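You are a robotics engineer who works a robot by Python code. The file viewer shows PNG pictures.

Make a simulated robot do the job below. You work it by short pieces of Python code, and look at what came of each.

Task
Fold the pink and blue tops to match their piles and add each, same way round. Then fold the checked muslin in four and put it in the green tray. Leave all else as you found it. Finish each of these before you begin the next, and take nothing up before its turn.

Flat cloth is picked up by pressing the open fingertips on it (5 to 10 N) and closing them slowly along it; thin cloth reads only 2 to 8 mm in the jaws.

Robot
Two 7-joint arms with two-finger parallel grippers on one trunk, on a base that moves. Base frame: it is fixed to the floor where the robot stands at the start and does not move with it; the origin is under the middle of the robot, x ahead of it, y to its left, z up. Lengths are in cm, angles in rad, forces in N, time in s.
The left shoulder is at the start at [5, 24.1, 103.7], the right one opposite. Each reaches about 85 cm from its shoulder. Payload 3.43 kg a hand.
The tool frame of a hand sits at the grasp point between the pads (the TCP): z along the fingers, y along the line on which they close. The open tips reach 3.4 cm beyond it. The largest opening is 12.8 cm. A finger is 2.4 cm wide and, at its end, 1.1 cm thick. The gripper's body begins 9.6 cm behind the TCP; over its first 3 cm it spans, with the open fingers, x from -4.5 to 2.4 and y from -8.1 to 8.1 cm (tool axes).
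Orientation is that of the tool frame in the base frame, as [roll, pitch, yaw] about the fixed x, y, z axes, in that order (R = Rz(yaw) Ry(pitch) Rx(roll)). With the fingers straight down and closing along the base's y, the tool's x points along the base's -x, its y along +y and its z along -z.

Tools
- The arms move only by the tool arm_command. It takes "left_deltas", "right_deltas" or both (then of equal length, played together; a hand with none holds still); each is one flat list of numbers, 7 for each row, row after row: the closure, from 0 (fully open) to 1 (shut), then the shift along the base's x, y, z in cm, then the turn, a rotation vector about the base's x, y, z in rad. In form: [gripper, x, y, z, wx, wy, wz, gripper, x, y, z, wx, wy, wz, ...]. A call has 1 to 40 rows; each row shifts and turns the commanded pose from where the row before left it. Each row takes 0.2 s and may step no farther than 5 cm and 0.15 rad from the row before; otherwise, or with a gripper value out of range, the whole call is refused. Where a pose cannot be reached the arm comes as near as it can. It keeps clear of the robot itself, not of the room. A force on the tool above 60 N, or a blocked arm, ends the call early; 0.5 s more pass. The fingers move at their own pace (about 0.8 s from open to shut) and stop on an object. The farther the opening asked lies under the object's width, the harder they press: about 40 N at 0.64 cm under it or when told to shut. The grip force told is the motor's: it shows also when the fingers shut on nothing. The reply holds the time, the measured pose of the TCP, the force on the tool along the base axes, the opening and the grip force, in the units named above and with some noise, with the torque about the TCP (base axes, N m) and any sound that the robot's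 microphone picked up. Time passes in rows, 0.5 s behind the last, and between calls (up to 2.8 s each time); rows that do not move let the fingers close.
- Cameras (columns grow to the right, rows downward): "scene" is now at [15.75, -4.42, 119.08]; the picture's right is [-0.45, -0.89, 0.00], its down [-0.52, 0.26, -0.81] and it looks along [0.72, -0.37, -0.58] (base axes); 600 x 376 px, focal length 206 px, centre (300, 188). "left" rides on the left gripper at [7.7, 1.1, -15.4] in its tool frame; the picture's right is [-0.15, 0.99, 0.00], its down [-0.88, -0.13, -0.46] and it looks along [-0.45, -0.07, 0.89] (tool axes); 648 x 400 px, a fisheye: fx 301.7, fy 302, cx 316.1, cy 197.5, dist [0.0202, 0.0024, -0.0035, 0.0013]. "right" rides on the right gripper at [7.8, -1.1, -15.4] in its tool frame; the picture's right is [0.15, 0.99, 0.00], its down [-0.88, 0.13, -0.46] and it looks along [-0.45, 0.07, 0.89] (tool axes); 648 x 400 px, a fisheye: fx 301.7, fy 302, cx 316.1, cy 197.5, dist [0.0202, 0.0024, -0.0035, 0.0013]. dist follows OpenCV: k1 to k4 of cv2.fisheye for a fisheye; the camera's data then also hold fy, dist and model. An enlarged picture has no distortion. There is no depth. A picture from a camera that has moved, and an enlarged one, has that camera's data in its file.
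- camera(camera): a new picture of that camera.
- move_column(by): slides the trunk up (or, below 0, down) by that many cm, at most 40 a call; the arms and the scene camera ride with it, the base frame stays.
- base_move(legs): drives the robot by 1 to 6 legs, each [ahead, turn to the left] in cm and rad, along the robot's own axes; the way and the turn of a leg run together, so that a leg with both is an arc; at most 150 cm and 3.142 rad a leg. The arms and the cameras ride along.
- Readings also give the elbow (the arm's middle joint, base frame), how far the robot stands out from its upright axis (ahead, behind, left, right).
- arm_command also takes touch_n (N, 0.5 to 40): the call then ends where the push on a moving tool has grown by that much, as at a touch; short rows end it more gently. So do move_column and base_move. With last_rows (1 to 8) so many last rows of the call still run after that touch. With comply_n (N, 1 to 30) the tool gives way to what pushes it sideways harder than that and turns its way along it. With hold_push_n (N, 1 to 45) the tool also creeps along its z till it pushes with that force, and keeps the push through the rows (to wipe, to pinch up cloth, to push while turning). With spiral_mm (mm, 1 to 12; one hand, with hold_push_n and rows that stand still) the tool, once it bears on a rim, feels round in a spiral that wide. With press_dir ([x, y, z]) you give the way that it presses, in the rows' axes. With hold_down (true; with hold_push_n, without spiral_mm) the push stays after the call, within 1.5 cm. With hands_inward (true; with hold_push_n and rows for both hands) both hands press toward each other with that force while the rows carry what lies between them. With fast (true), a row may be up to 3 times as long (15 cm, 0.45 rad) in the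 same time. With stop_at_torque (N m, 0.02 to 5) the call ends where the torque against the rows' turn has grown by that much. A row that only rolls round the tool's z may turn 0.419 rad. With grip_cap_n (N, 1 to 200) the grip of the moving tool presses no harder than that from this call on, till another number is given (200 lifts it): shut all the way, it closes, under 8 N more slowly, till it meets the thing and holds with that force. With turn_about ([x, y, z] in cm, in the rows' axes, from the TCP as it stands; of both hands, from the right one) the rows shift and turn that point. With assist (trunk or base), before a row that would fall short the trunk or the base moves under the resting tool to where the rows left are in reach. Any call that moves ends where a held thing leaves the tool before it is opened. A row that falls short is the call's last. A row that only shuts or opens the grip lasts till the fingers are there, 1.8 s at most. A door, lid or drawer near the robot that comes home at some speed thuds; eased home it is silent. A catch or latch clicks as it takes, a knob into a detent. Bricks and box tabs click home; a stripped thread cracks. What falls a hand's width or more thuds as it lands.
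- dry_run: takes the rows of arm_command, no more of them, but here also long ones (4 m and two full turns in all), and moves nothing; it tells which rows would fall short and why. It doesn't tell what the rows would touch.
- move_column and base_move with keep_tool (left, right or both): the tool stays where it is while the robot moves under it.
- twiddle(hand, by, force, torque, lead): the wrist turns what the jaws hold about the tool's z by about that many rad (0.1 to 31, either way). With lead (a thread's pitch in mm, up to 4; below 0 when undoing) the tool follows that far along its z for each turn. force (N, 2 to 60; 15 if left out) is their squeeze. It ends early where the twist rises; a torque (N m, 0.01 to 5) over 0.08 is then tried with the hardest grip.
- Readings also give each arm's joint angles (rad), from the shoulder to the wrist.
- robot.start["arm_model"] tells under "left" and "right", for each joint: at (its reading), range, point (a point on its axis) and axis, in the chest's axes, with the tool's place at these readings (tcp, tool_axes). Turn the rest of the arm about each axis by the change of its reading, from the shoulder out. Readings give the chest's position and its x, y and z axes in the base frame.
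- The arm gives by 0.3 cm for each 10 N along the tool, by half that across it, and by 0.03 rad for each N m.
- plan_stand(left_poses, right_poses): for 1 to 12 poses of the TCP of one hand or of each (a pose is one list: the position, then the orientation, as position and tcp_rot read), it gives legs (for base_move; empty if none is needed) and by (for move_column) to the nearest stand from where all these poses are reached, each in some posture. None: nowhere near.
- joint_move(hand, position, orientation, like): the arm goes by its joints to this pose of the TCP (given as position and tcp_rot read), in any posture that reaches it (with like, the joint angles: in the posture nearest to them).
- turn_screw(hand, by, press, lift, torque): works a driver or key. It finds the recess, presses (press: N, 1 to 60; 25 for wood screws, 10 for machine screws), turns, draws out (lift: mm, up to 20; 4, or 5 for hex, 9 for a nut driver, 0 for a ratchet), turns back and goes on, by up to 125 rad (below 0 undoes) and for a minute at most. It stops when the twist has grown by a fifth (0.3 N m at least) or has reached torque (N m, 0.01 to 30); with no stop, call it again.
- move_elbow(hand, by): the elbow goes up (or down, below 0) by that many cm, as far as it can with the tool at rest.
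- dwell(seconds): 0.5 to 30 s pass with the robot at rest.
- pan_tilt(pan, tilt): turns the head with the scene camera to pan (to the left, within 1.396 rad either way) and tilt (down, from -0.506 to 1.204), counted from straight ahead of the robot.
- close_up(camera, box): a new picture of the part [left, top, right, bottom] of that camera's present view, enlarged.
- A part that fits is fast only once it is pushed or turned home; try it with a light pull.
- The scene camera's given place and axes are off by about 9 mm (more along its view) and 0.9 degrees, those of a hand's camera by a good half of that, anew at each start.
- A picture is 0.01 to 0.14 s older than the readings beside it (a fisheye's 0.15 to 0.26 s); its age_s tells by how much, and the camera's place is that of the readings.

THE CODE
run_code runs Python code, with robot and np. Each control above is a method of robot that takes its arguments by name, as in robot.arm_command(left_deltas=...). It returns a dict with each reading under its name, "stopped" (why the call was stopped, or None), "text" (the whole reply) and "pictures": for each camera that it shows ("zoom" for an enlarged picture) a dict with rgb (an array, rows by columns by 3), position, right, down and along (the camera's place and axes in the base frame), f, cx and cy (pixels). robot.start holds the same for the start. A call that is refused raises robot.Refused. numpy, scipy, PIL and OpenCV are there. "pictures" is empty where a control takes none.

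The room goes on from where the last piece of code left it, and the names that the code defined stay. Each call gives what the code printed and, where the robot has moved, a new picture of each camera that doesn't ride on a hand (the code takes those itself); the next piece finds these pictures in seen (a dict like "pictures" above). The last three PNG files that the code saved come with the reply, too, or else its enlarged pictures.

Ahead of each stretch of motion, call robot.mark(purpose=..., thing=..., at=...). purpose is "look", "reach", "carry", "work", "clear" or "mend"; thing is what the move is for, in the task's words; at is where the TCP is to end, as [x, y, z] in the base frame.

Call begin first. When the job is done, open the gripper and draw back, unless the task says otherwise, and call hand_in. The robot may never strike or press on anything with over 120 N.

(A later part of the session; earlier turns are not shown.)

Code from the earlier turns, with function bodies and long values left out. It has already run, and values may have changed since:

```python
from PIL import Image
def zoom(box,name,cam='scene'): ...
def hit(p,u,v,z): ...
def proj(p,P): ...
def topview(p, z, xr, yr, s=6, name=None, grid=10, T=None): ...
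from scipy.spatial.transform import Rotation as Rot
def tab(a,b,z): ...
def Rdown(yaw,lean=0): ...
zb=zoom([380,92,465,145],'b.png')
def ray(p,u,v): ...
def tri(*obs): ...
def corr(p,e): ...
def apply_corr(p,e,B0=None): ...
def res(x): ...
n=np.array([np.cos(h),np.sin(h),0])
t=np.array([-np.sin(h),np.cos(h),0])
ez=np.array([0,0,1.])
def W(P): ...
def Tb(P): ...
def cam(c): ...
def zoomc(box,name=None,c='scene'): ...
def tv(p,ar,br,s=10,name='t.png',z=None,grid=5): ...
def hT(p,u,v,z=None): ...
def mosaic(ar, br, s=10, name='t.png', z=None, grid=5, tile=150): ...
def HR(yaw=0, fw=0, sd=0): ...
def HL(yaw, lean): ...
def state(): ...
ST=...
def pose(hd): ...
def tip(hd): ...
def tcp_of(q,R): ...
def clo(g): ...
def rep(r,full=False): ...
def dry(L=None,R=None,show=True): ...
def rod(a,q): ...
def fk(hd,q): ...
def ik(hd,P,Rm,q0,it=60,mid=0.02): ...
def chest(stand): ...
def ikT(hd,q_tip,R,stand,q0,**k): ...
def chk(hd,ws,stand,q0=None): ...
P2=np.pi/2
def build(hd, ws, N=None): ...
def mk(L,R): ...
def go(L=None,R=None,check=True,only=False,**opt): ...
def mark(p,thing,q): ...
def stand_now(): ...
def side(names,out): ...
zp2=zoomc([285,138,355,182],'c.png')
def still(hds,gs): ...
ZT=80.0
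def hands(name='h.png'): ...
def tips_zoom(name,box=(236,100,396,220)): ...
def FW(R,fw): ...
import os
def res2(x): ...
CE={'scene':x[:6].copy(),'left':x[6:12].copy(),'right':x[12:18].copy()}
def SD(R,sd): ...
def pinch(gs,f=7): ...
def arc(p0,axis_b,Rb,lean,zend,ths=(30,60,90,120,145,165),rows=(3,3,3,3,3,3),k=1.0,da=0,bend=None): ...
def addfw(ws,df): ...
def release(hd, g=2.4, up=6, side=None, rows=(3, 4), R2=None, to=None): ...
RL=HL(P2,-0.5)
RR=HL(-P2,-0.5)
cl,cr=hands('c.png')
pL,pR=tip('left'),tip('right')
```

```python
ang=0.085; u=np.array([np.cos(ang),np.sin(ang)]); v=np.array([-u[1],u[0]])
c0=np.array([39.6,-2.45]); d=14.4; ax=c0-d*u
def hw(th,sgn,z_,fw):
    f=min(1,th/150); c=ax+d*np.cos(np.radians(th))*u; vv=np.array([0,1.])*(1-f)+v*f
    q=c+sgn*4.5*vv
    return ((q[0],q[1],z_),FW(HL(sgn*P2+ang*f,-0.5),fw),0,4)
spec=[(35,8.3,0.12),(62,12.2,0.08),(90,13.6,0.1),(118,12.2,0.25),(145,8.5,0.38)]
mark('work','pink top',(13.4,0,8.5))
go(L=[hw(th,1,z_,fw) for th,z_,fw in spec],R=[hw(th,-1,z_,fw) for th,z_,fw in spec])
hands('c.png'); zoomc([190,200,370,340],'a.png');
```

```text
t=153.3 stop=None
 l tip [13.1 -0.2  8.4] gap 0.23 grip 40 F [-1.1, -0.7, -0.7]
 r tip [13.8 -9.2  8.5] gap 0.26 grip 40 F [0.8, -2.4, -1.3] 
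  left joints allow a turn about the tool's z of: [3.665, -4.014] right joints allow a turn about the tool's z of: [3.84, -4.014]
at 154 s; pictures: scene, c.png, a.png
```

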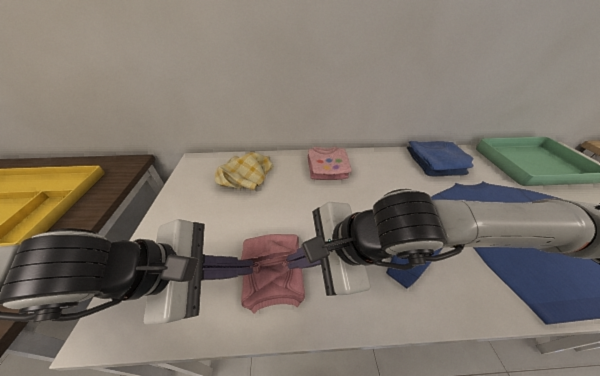

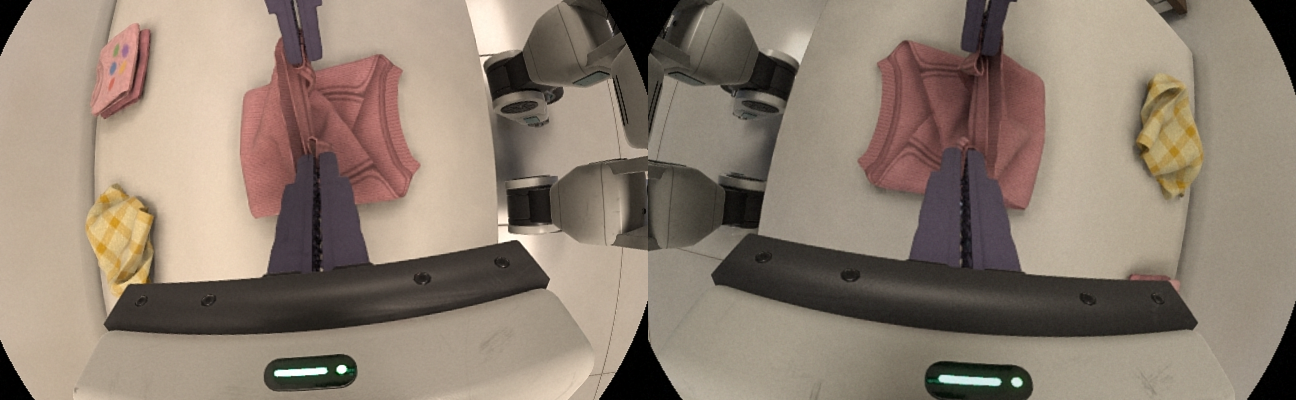

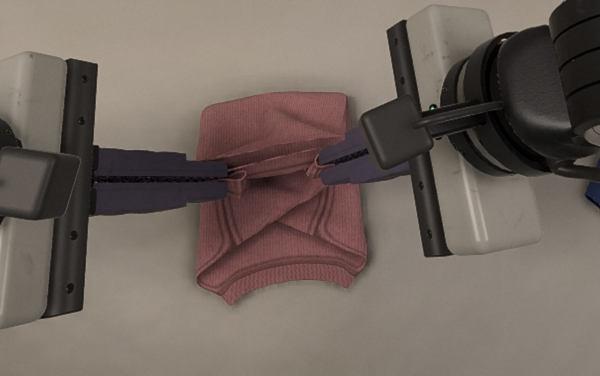

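```python
mark('work','pink top',(10.8,0,3))
spec=[(160,5,0.42),(172,2.8,0.42)]
go(L=[hw(th,1,z_,fw)[:3]+(3,) for th,z_,fw in spec],R=[hw(th,-1,z_,fw)[:3]+(3,) for th,z_,fw in spec])
zoomc([190,200,370,340],'b.png')
mark('clear','pink top',(10,5,9))
pL,pR=tip('left'),tip('right'); QL,QR=pose('left')[1],pose('right')[1]
go(L=[(pL+[-0.6,0,0.4],QL,2.6,3),(pL+[-0.6,4,6],FW(QL,-0.15),2.6,5)],R=[(pR+[-0.6,0,0.4],QR,2.6,3),(pR+[-0.6,-4,6],FW(QR,-0.15),2.6,5)])
hands('c.png'); zoomc([190,200,370,340],'a.png');
```

```text
t=155.2 stop=None
 l tip [10.6 -0.4  2.8] gap 0.23 grip 40 F [-0.9, -0.7, 0.5]
 r tip [11.5 -9.4  2.8] gap 0.26 grip 40 F [-1.8, -1.6, -0.6] 
  left joints allow a turn about the tool's z of: [3.665, -4.189] right joints allow a turn about the tool's z of: [4.014, -4.014]
t=157.3 stop=None
 l tip [10.   3.6  8.9] gap 2.64 grip 0 F [-0.8, -0.3, -0.1]
 r tip [ 10.8 -13.4   8.8] gap 2.64 grip 0 F [-0.2, -1.8, -1.4] 
  left joints allow a turn about the tool's z of: [2.793, -3.142] right joints allow a turn about the tool's z of: [3.665, -2.967]
at 157 s; pictures: scene, b.png, c.png, a.png
```

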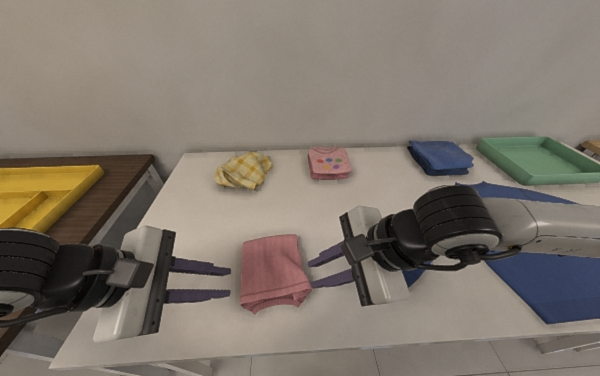

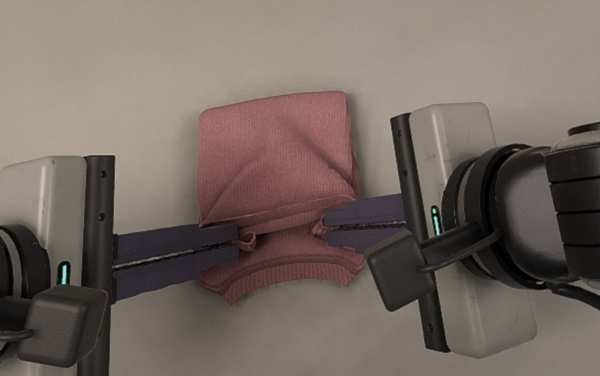

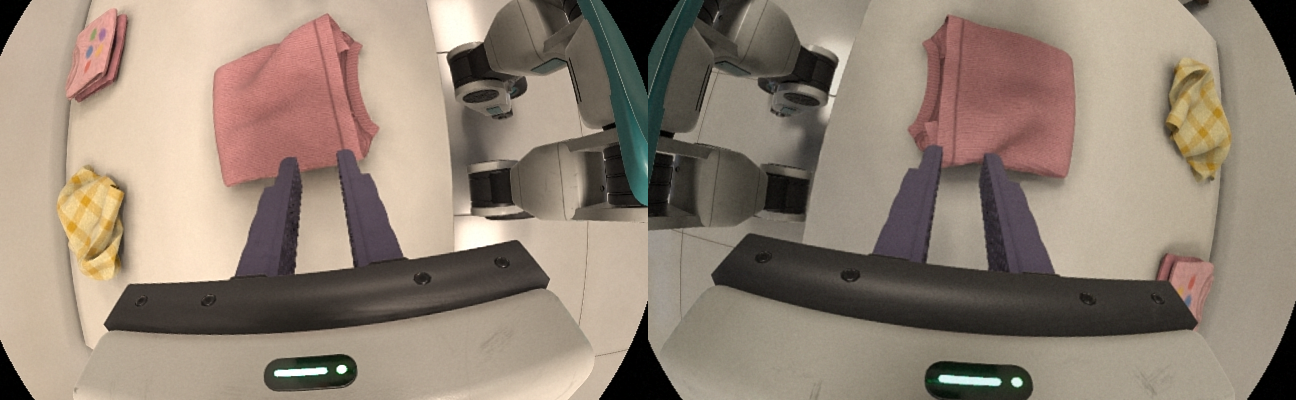

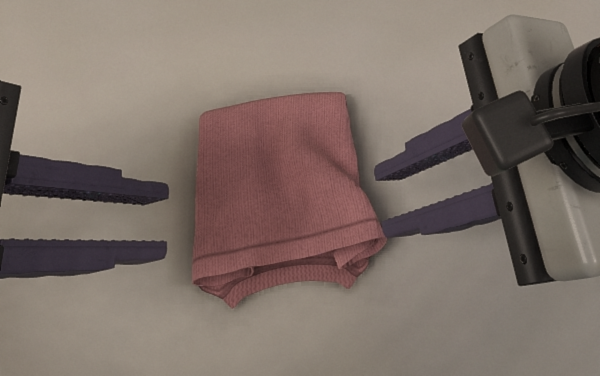

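```python
cl=cam('left'); cr=cam('right')
mosaic((0,32),(-18,10),18,'s.png',z=ZT+1.5,grid=2); tv(cl,(0,32),(-18,10),18,'l.png',z=ZT+1.5,grid=2); tv(cr,(0,32),(-18,10),18,'r.png',z=ZT+1.5,grid=2)
side(['s.png','l.png','r.png'],'a.png')
for f in('s.png','l.png','r.png'): os.remove(f)
za=zoomc([225,222,325,322],'b.png')
zl=zoomc([200,0,400,200],None,'left'); zr=zoomc([250,0,450,200],None,'right'); Image.fromarray(np.hstack([zl['rgb'],zr['rgb']])).save('c.png')
```

```text
at 157 s; pictures: a.png, b.png, c.png
```

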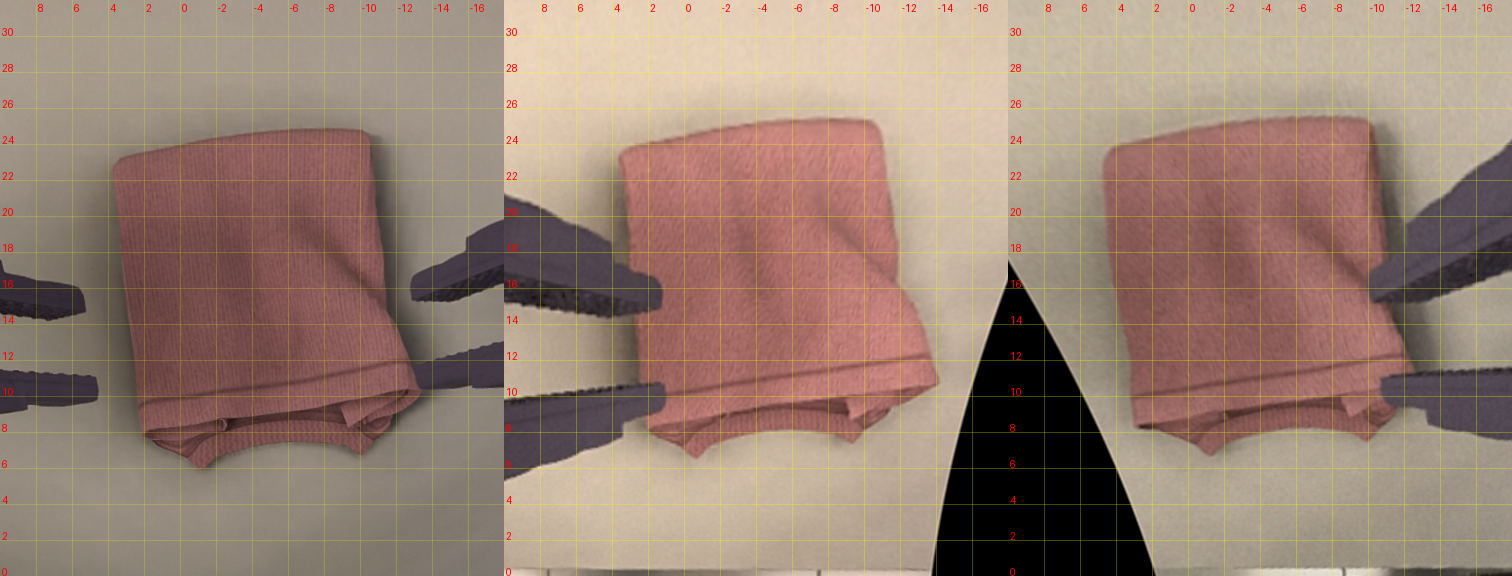

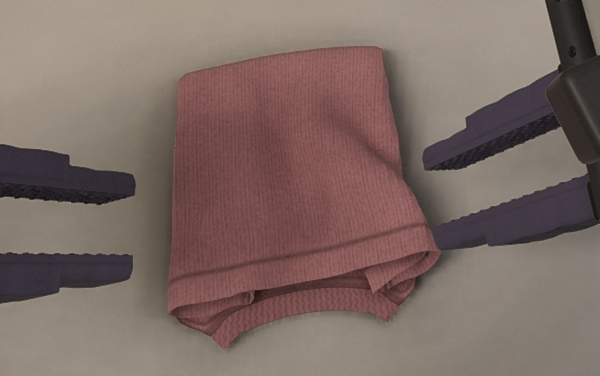

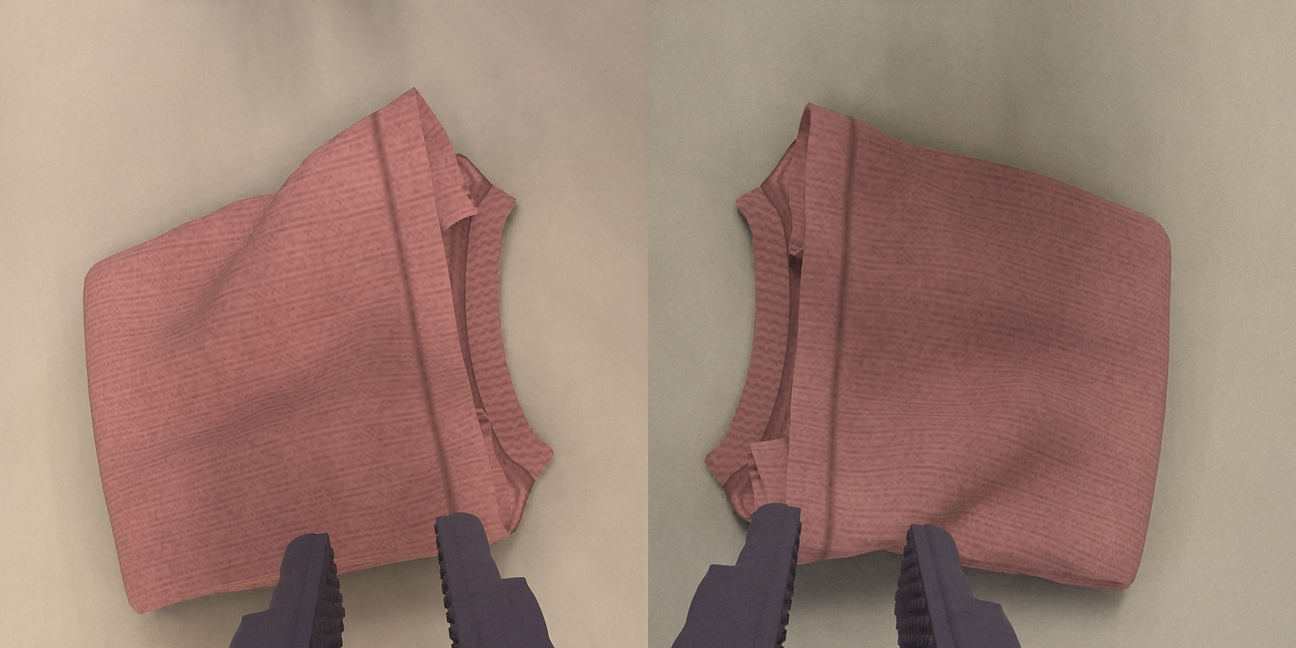

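```python
RL=FW(HL(P2+0.12,-0.5),-0.18); RR=FW(HL(-P2+0.08,-0.5),-0.18)
mark('reach','pink top',(23.1,1.0,0))
go(L=[((19,3,8),FW(HL(P2+0.1,-0.5),0),3,5),((23.2,1.0,3.6),RL,3,5)],R=[((20,-10,8),FW(HL(-P2+0.08,-0.5),0),3,5),((24.0,-7.4,3.6),RR,3,5)])
cl=cam('left'); cr=cam('right')
tv(cl,(14,32),(-14,8),28,'l.png',z=ZT+1.1,grid=2); tv(cr,(14,32),(-14,8),28,'r.png',z=ZT+1.1,grid=2); side(['l.png','r.png'],'b.png'); os.remove('l.png'); os.remove('r.png')
hands('c.png');
```

```text
t=159.8 stop=None
 l tip [23.2  1.   3.6] gap 2.94 grip 0 F [-0.8, -0.9, -1.1]
 r tip [24.  -7.3  3.5] gap 2.94 grip 0 F [-0.5, -2.0, -0.3] 
  left joints allow a turn about the tool's z of: [2.269, -4.189] right joints allow a turn about the tool's z of: [3.84, -2.269]
at 160 s; pictures: scene, b.png, c.png
```

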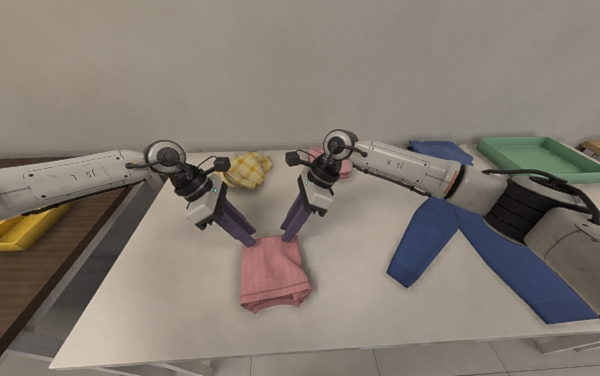

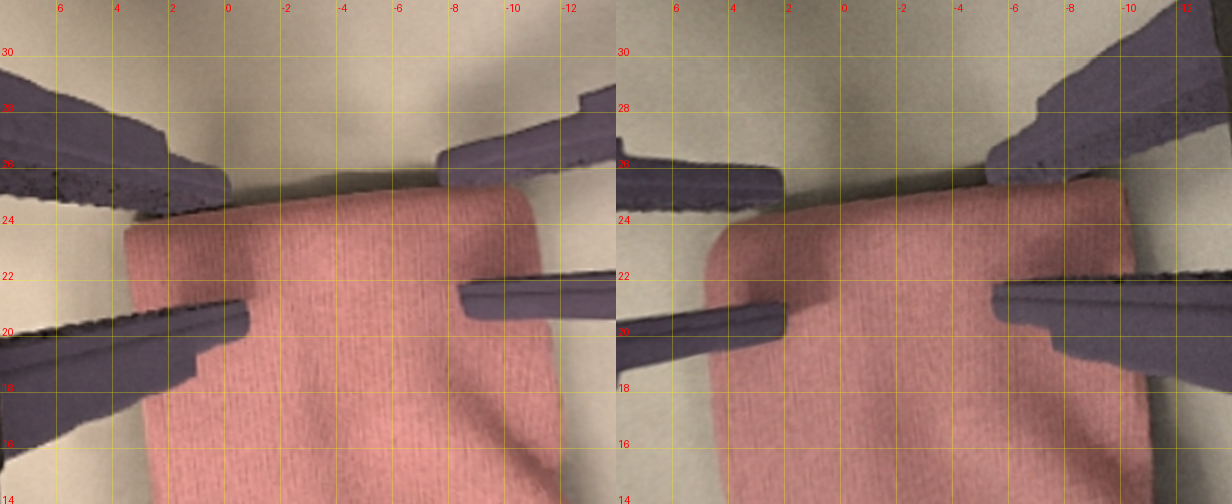

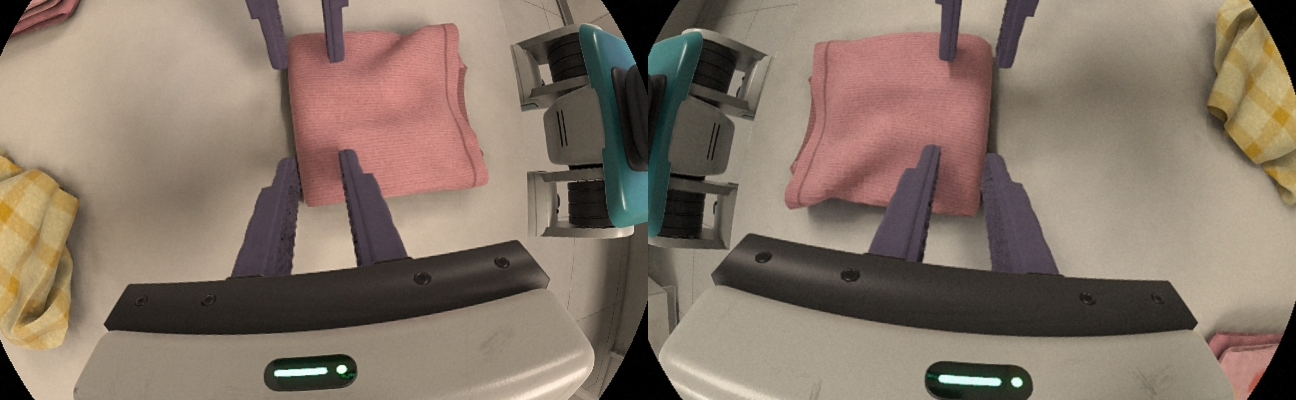

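```python
for a_,b_ in [((545,115),(79,163)),((549,162),(85,122)),((582,38),(30,220)),((610,218),(54,38))]:
    X,e=tri((cl,*a_),(cr,*b_)); print(Tb(X).round(1),e)
mark('reach','pink top',(23.2,1.0,0))
go(L=[((23.2,1.0,1.4),RL,3,3)],R=[((24.1,-7.3,1.4),RR,3,3)])
mark('carry','pink top',(23.2,1.0,0))
pinch({'left':3,'right':3},f=9)
tips_zoom('b.png',(166,0,466,300)); zoomc([225,222,325,322],'a.png');
```

```text
[-17.8 -11.   68. ] [0.31, 0.31]
[-22.1  -3.5  65. ] [0.21, 0.21]
[-14.9 -19.8  79.6] [1.5, 1.5]
[-18.8   6.2  79.8] [0.03, 0.03]
t=160.8 stop=None
 l tip [23.2  1.   1.4] gap 2.94 grip 0 F [-0.1, -1.3, 1.1]
 r tip [24.1 -7.3  1.5] gap 2.94 grip 0 F [-0.7, -2.5, 1.0] 
  left joints allow a turn about the tool's z of: [2.269, -4.189] right joints allow a turn about the tool's z of: [3.84, -2.094]
t=162.6 stop=stopped in row 4 (left hand): the held thing left the tool; the commanded pose is now the measured one
 l tip [23.2  0.9  1.2] gap 1.25 grip 2 F [-0.8, -0.5, 4.1]
 r tip [24.2 -7.2  1.3] gap 1.32 grip 3 F [-1.5, -1.7, 3.8] 
  left joints allow a turn about the tool's z of: [2.269, -4.189] right joints allow a turn about the tool's z of: [3.84, -2.094] stopped in row 4 (left hand): the held thing left the tool; the commanded pose is now the measured one
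at 163 s; pictures: scene, b.png, a.png
```

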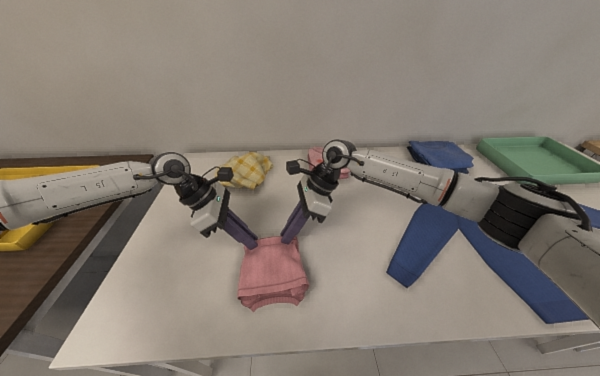

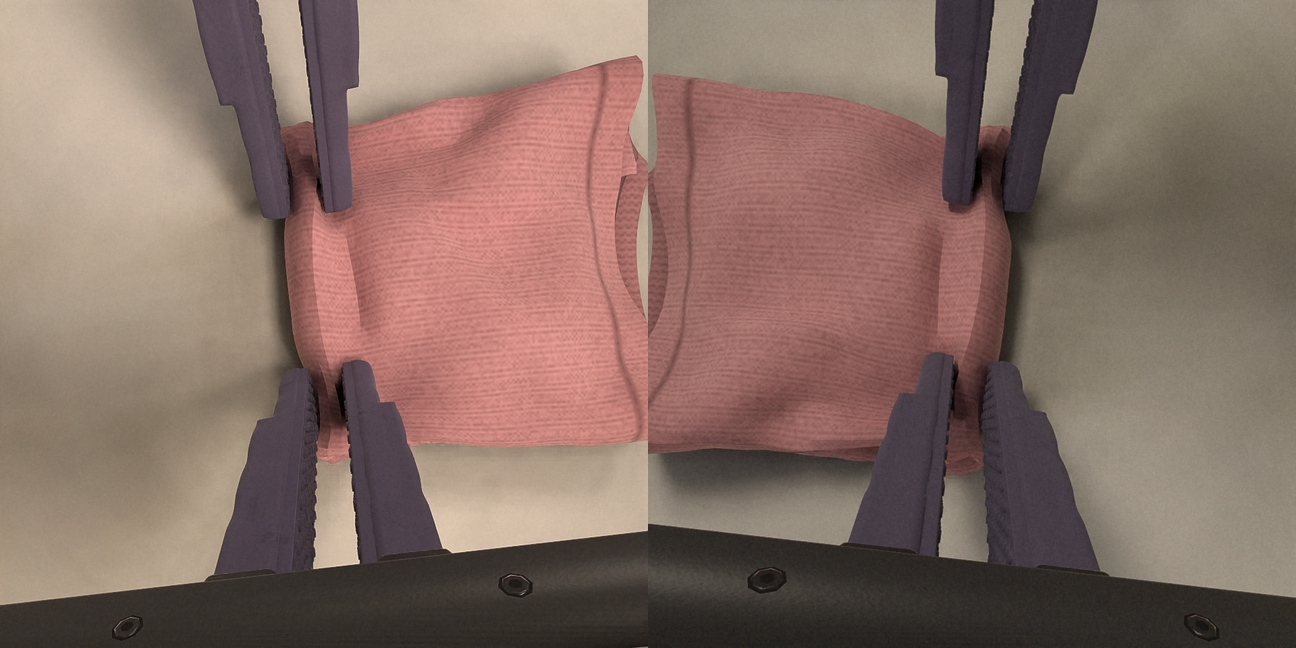

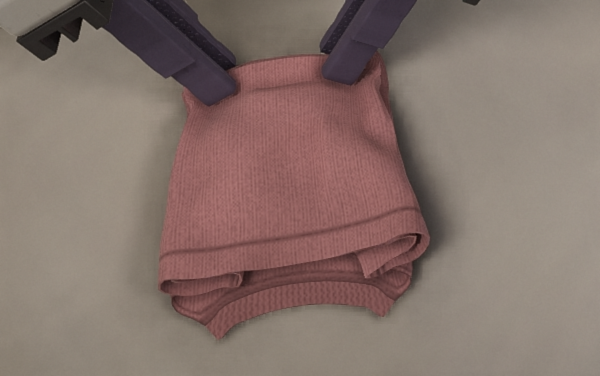

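```python
mark('carry','pink top',(24,0,20))
rep(robot.arm_command(**still(['left','right'],[0,0]),hold_push_n=7,press_dir=[0,0,-1]))
pL,pR=tip('left'),tip('right')
def both(a,b,z_,fw,k,sp=4.1,ln=-0.5,yaw=0,g=0):
    vv=np.array([-np.sin(yaw),np.cos(yaw)])
    return [((a+s*sp*vv[0],b+s*sp*vv[1],z_),Rot.from_euler('z',yaw)*FW(HL(s*P2,ln),fw),g,k) for s in (1,-1)]
def go2(ws,**k): return go(L=[w[0] for w in ws],R=[w[1] for w in ws],**k)
go2([both(23.2,-3.2,5,-0.3,4,yaw=0.1),both(21,-3.4,13,-0.2,5,yaw=0.06),both(22,-4,20,0.1,5,yaw=0.0)])
hands('c.png'); zoomc([190,170,370,340],'a.png');
```

```text
t=168.1 stop=None
 l tip [23.2  0.8  1.1] gap 0.73 grip 7 F [-0.3, -1.0, 6.9]
 r tip [24.1 -7.1  1.3] gap 0.49 grip 40 F [-1.1, -0.8, 6.7] 
  left joints allow a turn about the tool's z of: [2.269, -4.189] right joints allow a turn about the tool's z of: [3.84, -2.094]
t=171.4 stop=None
 l tip [22.   0.2 19.6] gap 0.66 grip 6 F [0.2, -0.3, -0.4]
 r tip [22.1 -8.2 19.5] gap 0.46 grip 40 F [-1.4, -1.0, -2.2] 
  left joints allow a turn about the tool's z of: [2.443, -4.189] right joints allow a turn about the tool's z of: [3.316, -2.618]
at 172 s; pictures: scene, c.png, a.png
```

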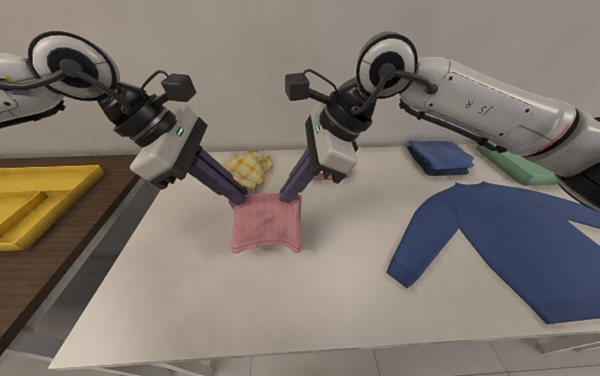

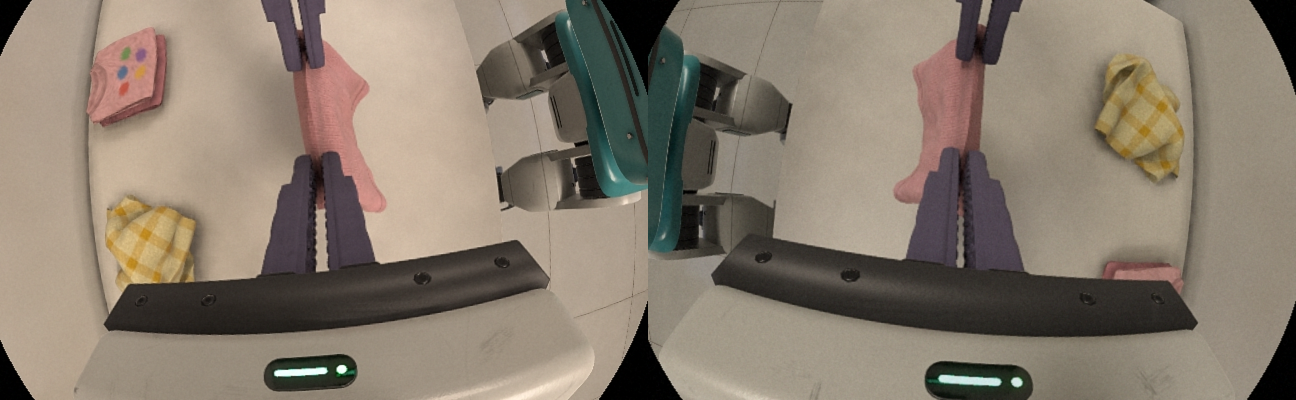

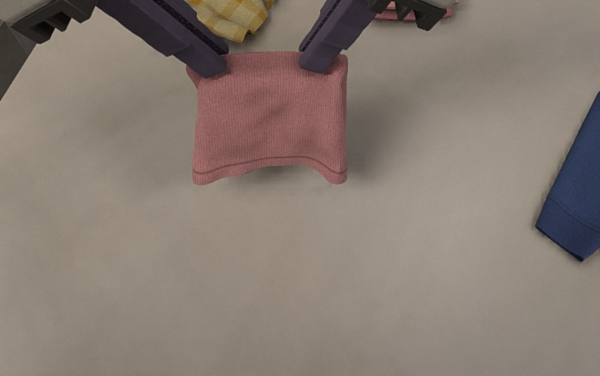

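```python
mark('carry','pink top',(62,-20,23))
rep(robot.base_move(legs=[[7,-0.2]])); print(stand_now())
ws=[both(40,-20,23,0.5,7),both(52,-24.1,24,0.9,7),both(61,-24.1,23.5,1.1,7)]
go2(ws)
cl,cr=hands('c.png'); p=cam('scene'); uu,vv,_=proj(p,W([58,-24,ZT+10])); zoomc([uu-70,vv-44,uu+70,vv+44],'a.png');
```

```text
t=174.0 stop=None
 l tip [29.7 -9.2 19.6] gap 0.66 grip 6 F [0.4, -0.8, 0.1]
 r tip [ 28.2 -17.4  19.5] gap 0.46 grip 40 F [-2.2, -1.1, -0.6]
(np.float64(-17.009648466221407), np.float64(-8.877300212089924), -0.151, np.float64(115.78))
t=179.3 stop=None
 l tip [ 61.  -20.   23.4] gap 0.63 grip 4 F [-1.5, -1.3, -0.4]
 r tip [ 61.  -28.3  23.5] gap 0.43 grip 40 F [-3.7, -2.1, -2.4] 
  left joints allow a turn about the tool's z of: [3.84, -4.189] right joints allow a turn about the tool's z of: [4.712, -1.222]
at 182 s; pictures: scene, c.png, a.png
```

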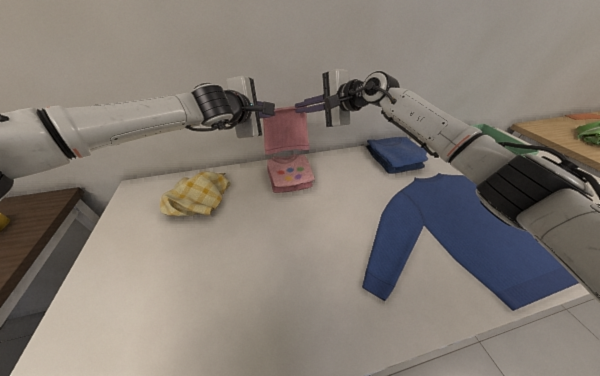

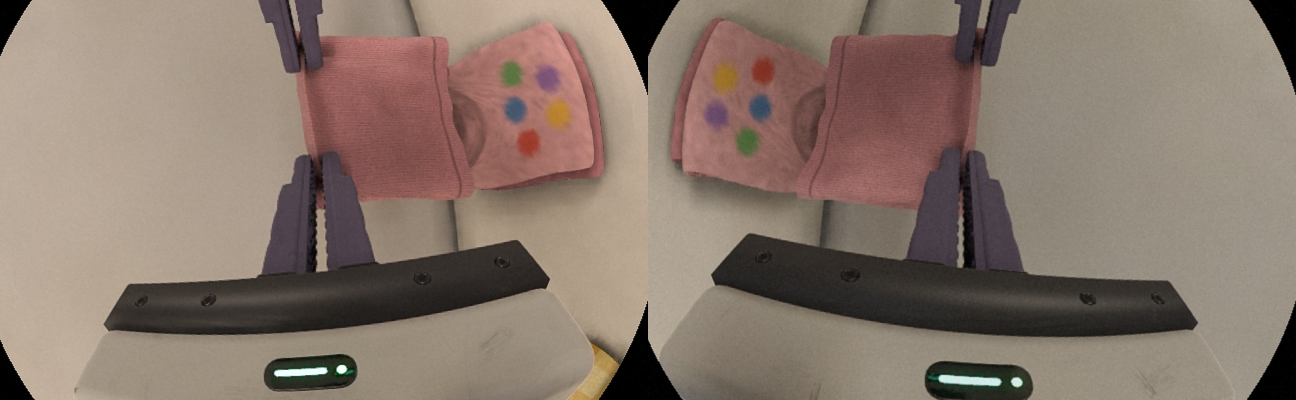

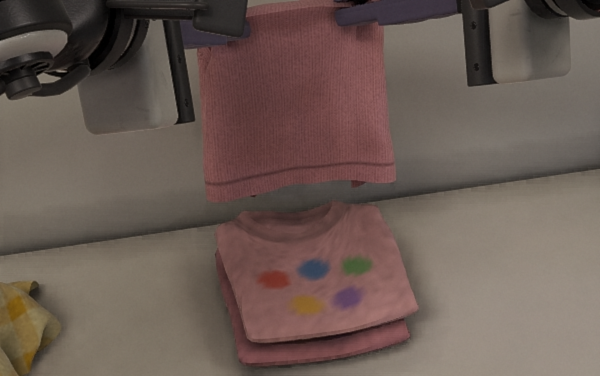

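```python
def TT(*o):
    X,e=tri(*o); q=Tb(X); q[2]-=ZT; return q.round(1),e
for nm,a_,b_ in [('hemR',(447,38),(150,196)),('hemL',(472,195),(188,37)),('pileR',(552,24),(35,172)),('pileL',(593,165),(74,20)),('blue',(515,110),(112,107)),('yel',(559,114),(77,77))]:
    print(nm,TT((cl,*a_),(cr,*b_)))
```

```text
hemR (array([ 58.7, -31.7,   9.3]), [0.18, 0.18])
hemL (array([ 58.8, -16.6,  10.2]), [0.03, 0.03])
pileR (array([ 50. , -31. ,   2.8]), [0.03, 0.03])
pileL (array([ 49.3, -17.7,   4.5]), [0.03, 0.03])
blue (array([ 56. , -24. ,   4.4]), [0.04, 0.04])
yel (array([ 51.6, -22.4,   4.5]), [0.02, 0.02])
at 182 s; pictures: none, as the robot has not moved
```

```python
mark('carry','pink top',(58,-20,13))
ws=[both(66,-24.2,21.5,1.35,5),both(65.6,-24.2,18.4,1.35,4),both(62,-24.2,16,1.3,4),both(58,-24.2,13.2,1.25,4)]
go2(ws)
cl,cr=hands('c.png'); zoomc([uu-70,vv-44,uu+70,vv+44],'a.png');
```

```text
DRY: left hand would fall short: row 5, 9, 11, 12, 13, 14, 15, 16, 17 (row 5: joint 5 at its end (1 is at the shoulder); short by 0.5 cm and 0.035 rad; another posture of the arm reaches the last pose; with assist the robot looks for a place from which the rows are in reach)
Traceback (most recent call last):
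  File "code55", line 4, in <module>
    go2(ws)
    ~~~^^^^
  File "code52", line 8, in go2
    def go2(ws,**k): return go(L=[w[0] for w in ws],R=[w[1] for w in ws],**k)
                            ~~^^^^^^^^^^^^^^^^^^^^^^^^^^^^^^^^^^^^^^^^^^^^^^^
  File "code16", line 28, in go
    raise RuntimeError('falls short')
RuntimeError: falls short
at 182 s; pictures: scene
```

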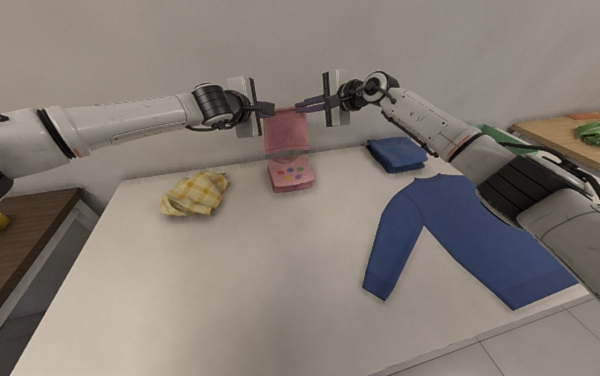

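```python
def both2(a,b,z_,fl,fr,k,**kw): return [both(a,b,z_,fl,k,**kw)[0],both(a,b,z_,fr,k,**kw)[1]]
ws=[both2(66,-24.2,21.5,1.1,1.35,5),both2(65.6,-24.2,18.4,1.1,1.35,4),both2(62,-24.2,16,1.05,1.25,4),both2(58,-24.2,13.2,1.05,1.15,4)]
go2(ws)
cl,cr=hands('c.png'); zoomc([uu-70,vv-44,uu+70,vv+44],'a.png');
```

```text
t=186.1 stop=None
 l tip [ 58.1 -20.1  13.2] gap 0.63 grip 4 F [-1.0, -0.5, -0.4]
 r tip [ 58.  -28.2  13.1] gap 0.43 grip 40 F [-2.2, -2.2, -1.7] 
  left joints allow a turn about the tool's z of: [3.665, -4.014] right joints allow a turn about the tool's z of: [4.887, -1.047]
at 186 s; pictures: scene, c.png, a.png
```

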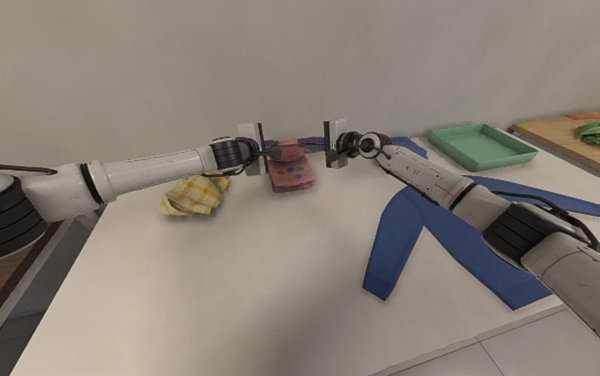

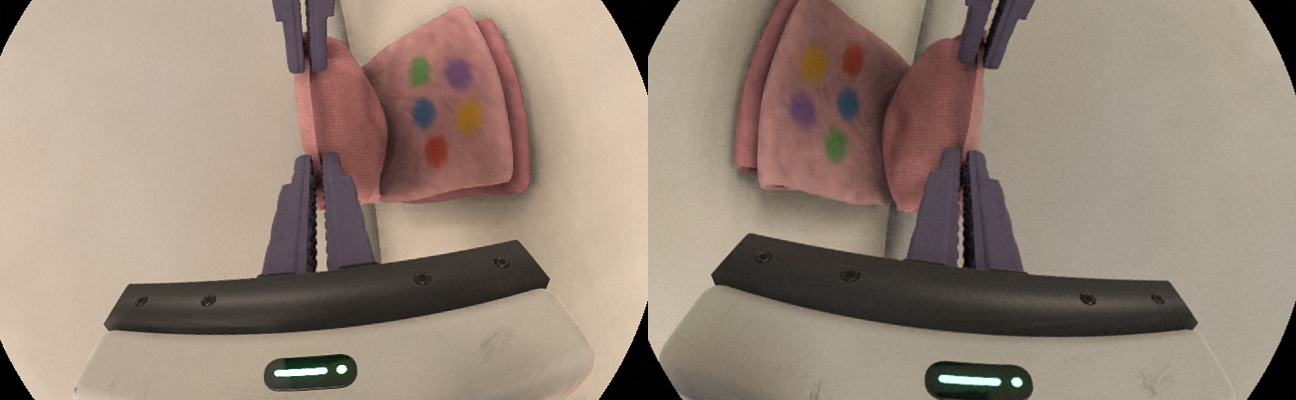

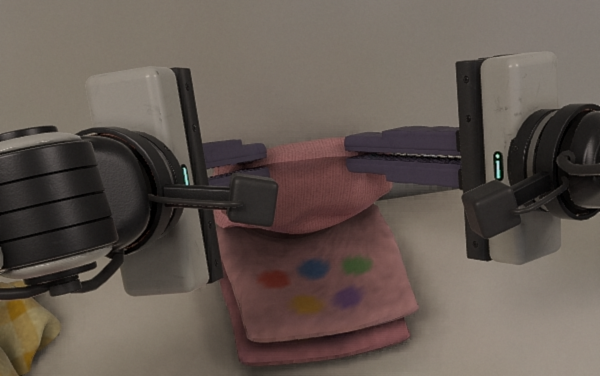

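```python
mark('carry','pink top',(49.6,-20,6.3))
ws=[both2(53.3,-24.2,9.5,1.05,1.08,5),both2(49.8,-24.2,6.3,1.05,1.05,5)]
go2(ws)
cl,cr=hands('c.png'); zoomc([uu-70,vv-44,uu+70,vv+44],'a.png');
```

```text
DRY: left hand would fall short: row 5, 6, 7, 8, 9, 10 (row 5: joint 5 at its end (1 is at the shoulder); short by 0.9 cm and 0.0 rad; another posture of the arm reaches the last pose; with assist the robot looks for a place from which the rows are in reach)
Traceback (most recent call last):
  File "code57", line 4, in <module>
    go2(ws)
    ~~~^^^^
  File "code52", line 8, in go2
    def go2(ws,**k): return go(L=[w[0] for w in ws],R=[w[1] for w in ws],**k)
                            ~~^^^^^^^^^^^^^^^^^^^^^^^^^^^^^^^^^^^^^^^^^^^^^^^
  File "code16", line 28, in go
    raise RuntimeError('falls short')
RuntimeError: falls short
at 186 s; pictures: scene
```

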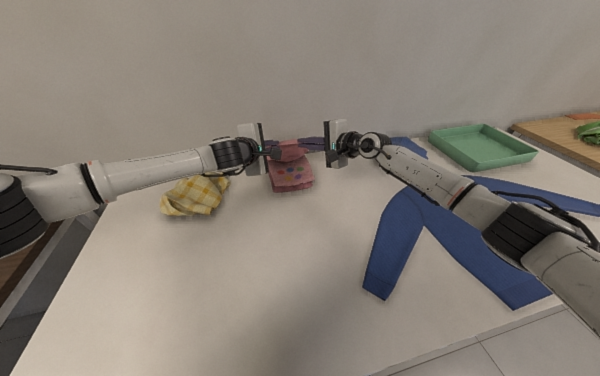

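```python
print(ST['left_joint angles'],ST['right_joint angles'])
for f1,f2 in((0.9,0.8),(0.8,0.7),(0.7,0.55)):
    ws=[both2(53.3,-24.2,9.5,f1,1.08,5),both2(49.8,-24.2,6.3,f2,1.0,5)]
    go2(ws,only=True)
```

```text
[1.429, 0.321, -1.695, 1.246, -2.674, 0.559, -0.103] [1.075, 0.487, -1.066, 1.11, -1.665, 0.419, -1.798]
DRY: every row is in reach
DRY: every row is in reach
DRY: every row is in reach
at 186 s; pictures: scene
```

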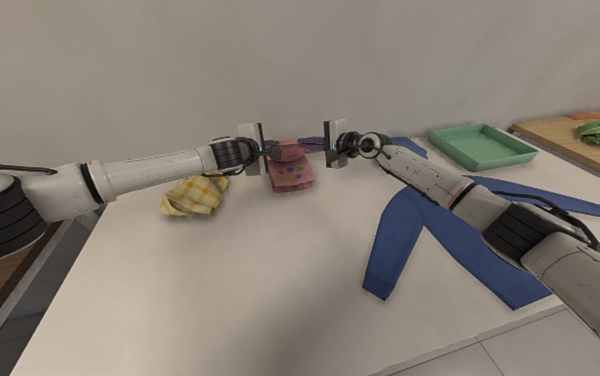

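```python
mark('carry','pink top',(49.6,-20,6.3))
go2([both2(53.3,-24.2,9.5,0.9,1.08,5),both2(49.6,-24.2,6.3,0.82,1.0,5)])
cl,cr=hands('c.png'); zoomc([uu-70,vv-30,uu+70,vv+58],'a.png');
```

```text
t=188.6 stop=None
 l tip [ 49.7 -20.1   6.4] gap 0.40 grip 39 F [-0.1, -0.8, -0.8]
 r tip [ 49.6 -28.3   6.3] gap 0.43 grip 40 F [-2.1, -1.5, -1.6] 
  left joints allow a turn about the tool's z of: [4.014, -4.014] right joints allow a turn about the tool's z of: [5.236, -2.967]
at 189 s; pictures: scene, c.png, a.png
```

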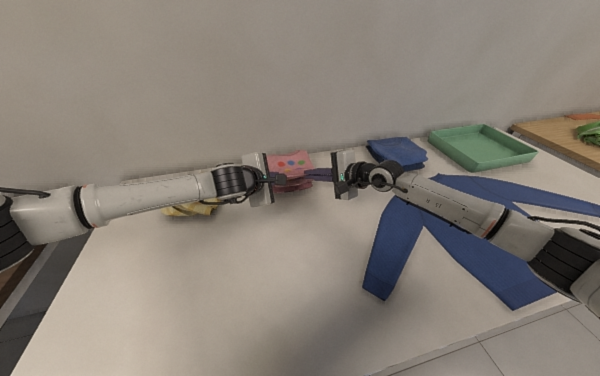

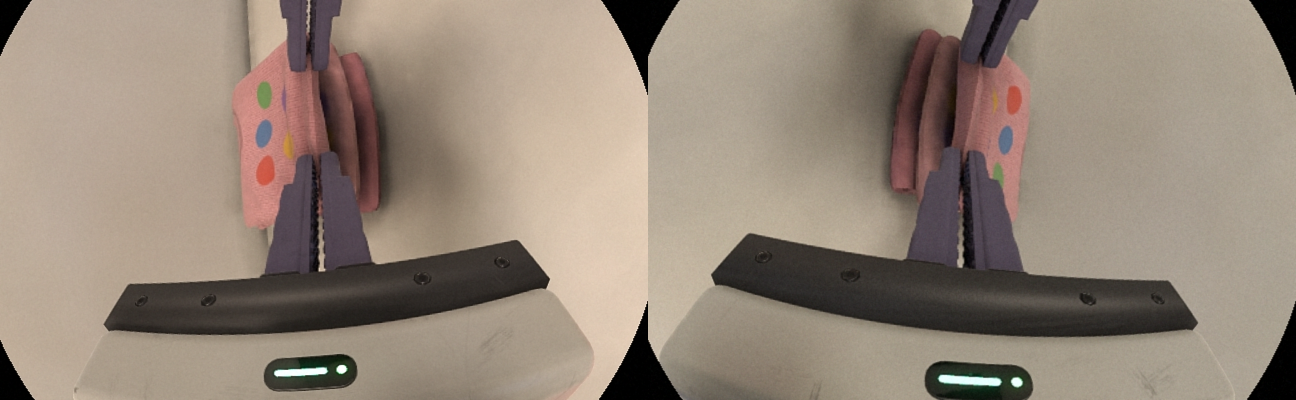

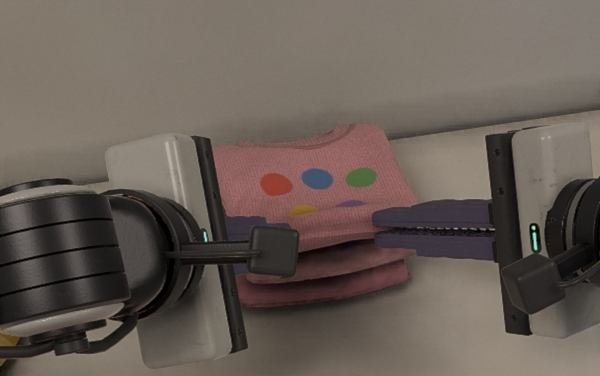

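```python
print('blue',TT((cl,263,133),(cr,358,139)),'red',TT((cl,266,170),(cr,366,99)))
zq=zoomc([262,140,322,178],'a.png')
a=zoomc([200,20,420,240],None,'left'); b=zoomc([200,20,420,240],None,'right'); Image.fromarray(np.hstack([a['rgb'],b['rgb']])).save('b.png')
```

```text
blue (array([ 55.8, -24.4,   6.9]), [0.09, 0.09]) red (array([ 55. , -21. ,   7.5]), [0.14, 0.14])
at 189 s; pictures: a.png, b.png
```

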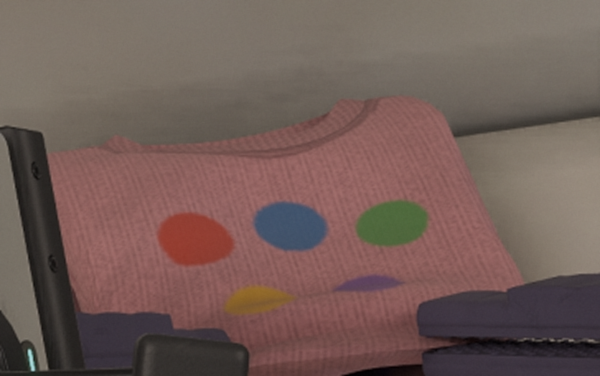

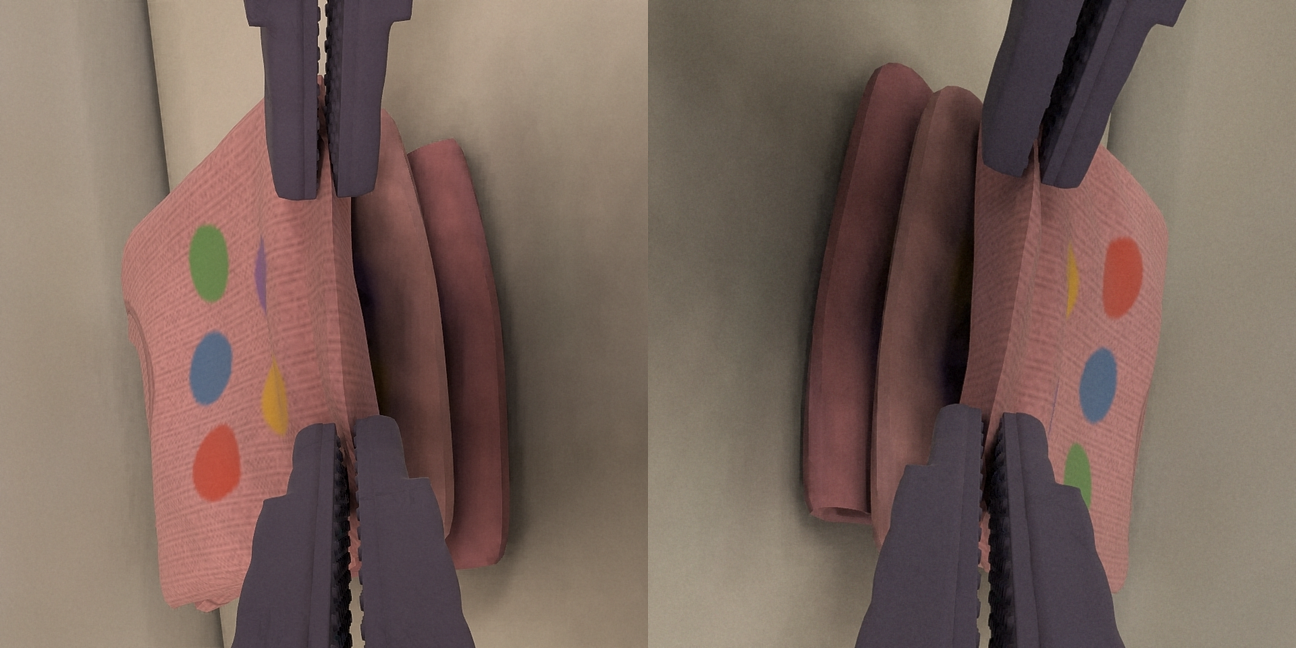

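```python
mark('clear','pink top',(38,-10,16))
def rel2(hd,g,back,ws):
    p=tip(hd); R=pose(hd)[1]; M=np.stack([n,t,ez]); y=M@R.apply([0,1,0]); zz=M@R.apply([0,0,1])
    p1=p+np.sign(y[2])*y*(g-0.4)*0.3
    return [(p1,R,g,3),(p1-zz*back,R,g,4)]+ws
go(L=rel2('left',2.2,4.5,[((36,-8,16),FW(HL(P2,-0.4),0.5),2.4,6)]),R=rel2('right',2.2,4.5,[((36,-36,16),FW(HL(-P2,-0.4),0.6),2.4,6)]))
cl,cr=hands('c.png'); zq=zoomc([252,145,332,195],'a.png')
```

```text
t=191.9 stop=None
 l tip [35.9 -8.  16. ] gap 2.51 grip 0 F [-0.8, -0.5, -0.2]
 r tip [ 35.9 -36.   16. ] gap 2.51 grip 0 F [-1.8, -3.0, -1.8] 
  left joints allow a turn about the tool's z of: [2.967, -3.316] right joints allow a turn about the tool's z of: [4.014, -1.92]
at 192 s; pictures: scene, c.png, a.png
```

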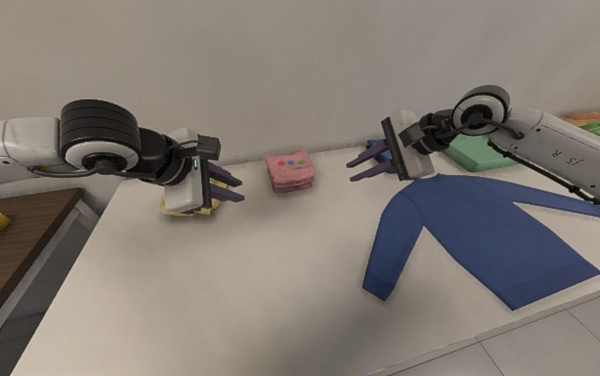

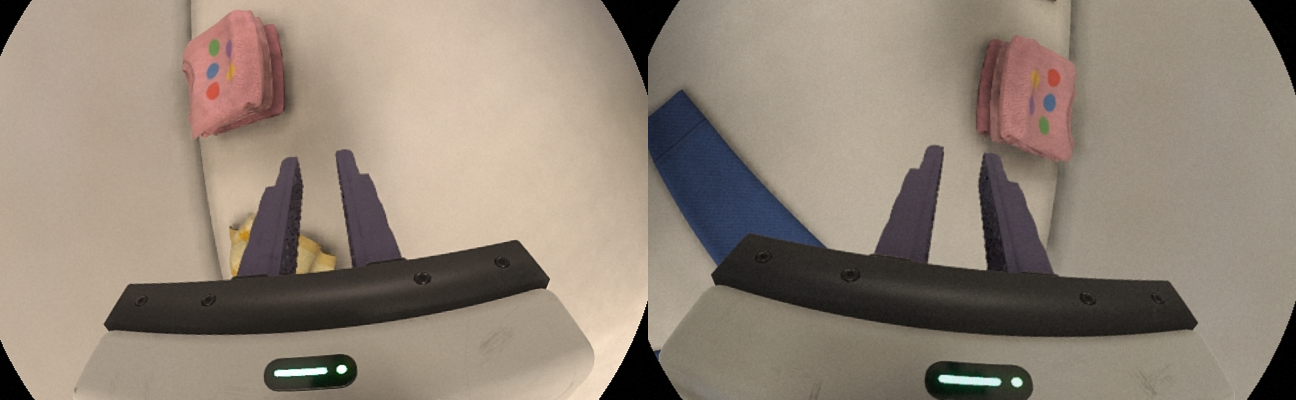

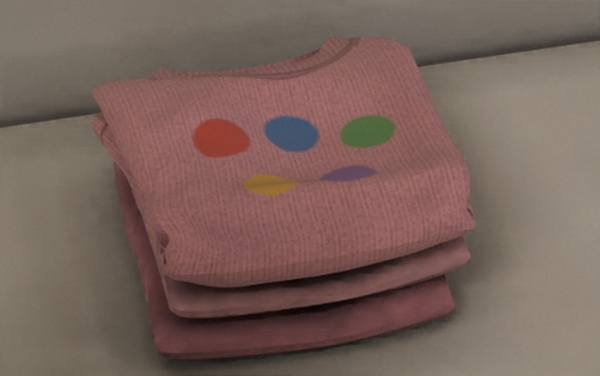

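```python
a=zoomc([165,0,305,140],None,'left'); b=zoomc([310,25,450,165],None,'right'); Image.fromarray(np.hstack([a['rgb'],b['rgb']])).save('a.png')
mosaic((-5,80),(-130,-25),10,'b.png');
topview(zb,ZT+4,(0,1),(0,1),1)
tv(apply_corr(zb,CE['scene']),(40,75),(-88,-52),20,'c.png',z=ZT+4.5,grid=2);
```

```text
at 192 s; pictures: a.png, b.png, c.png
```

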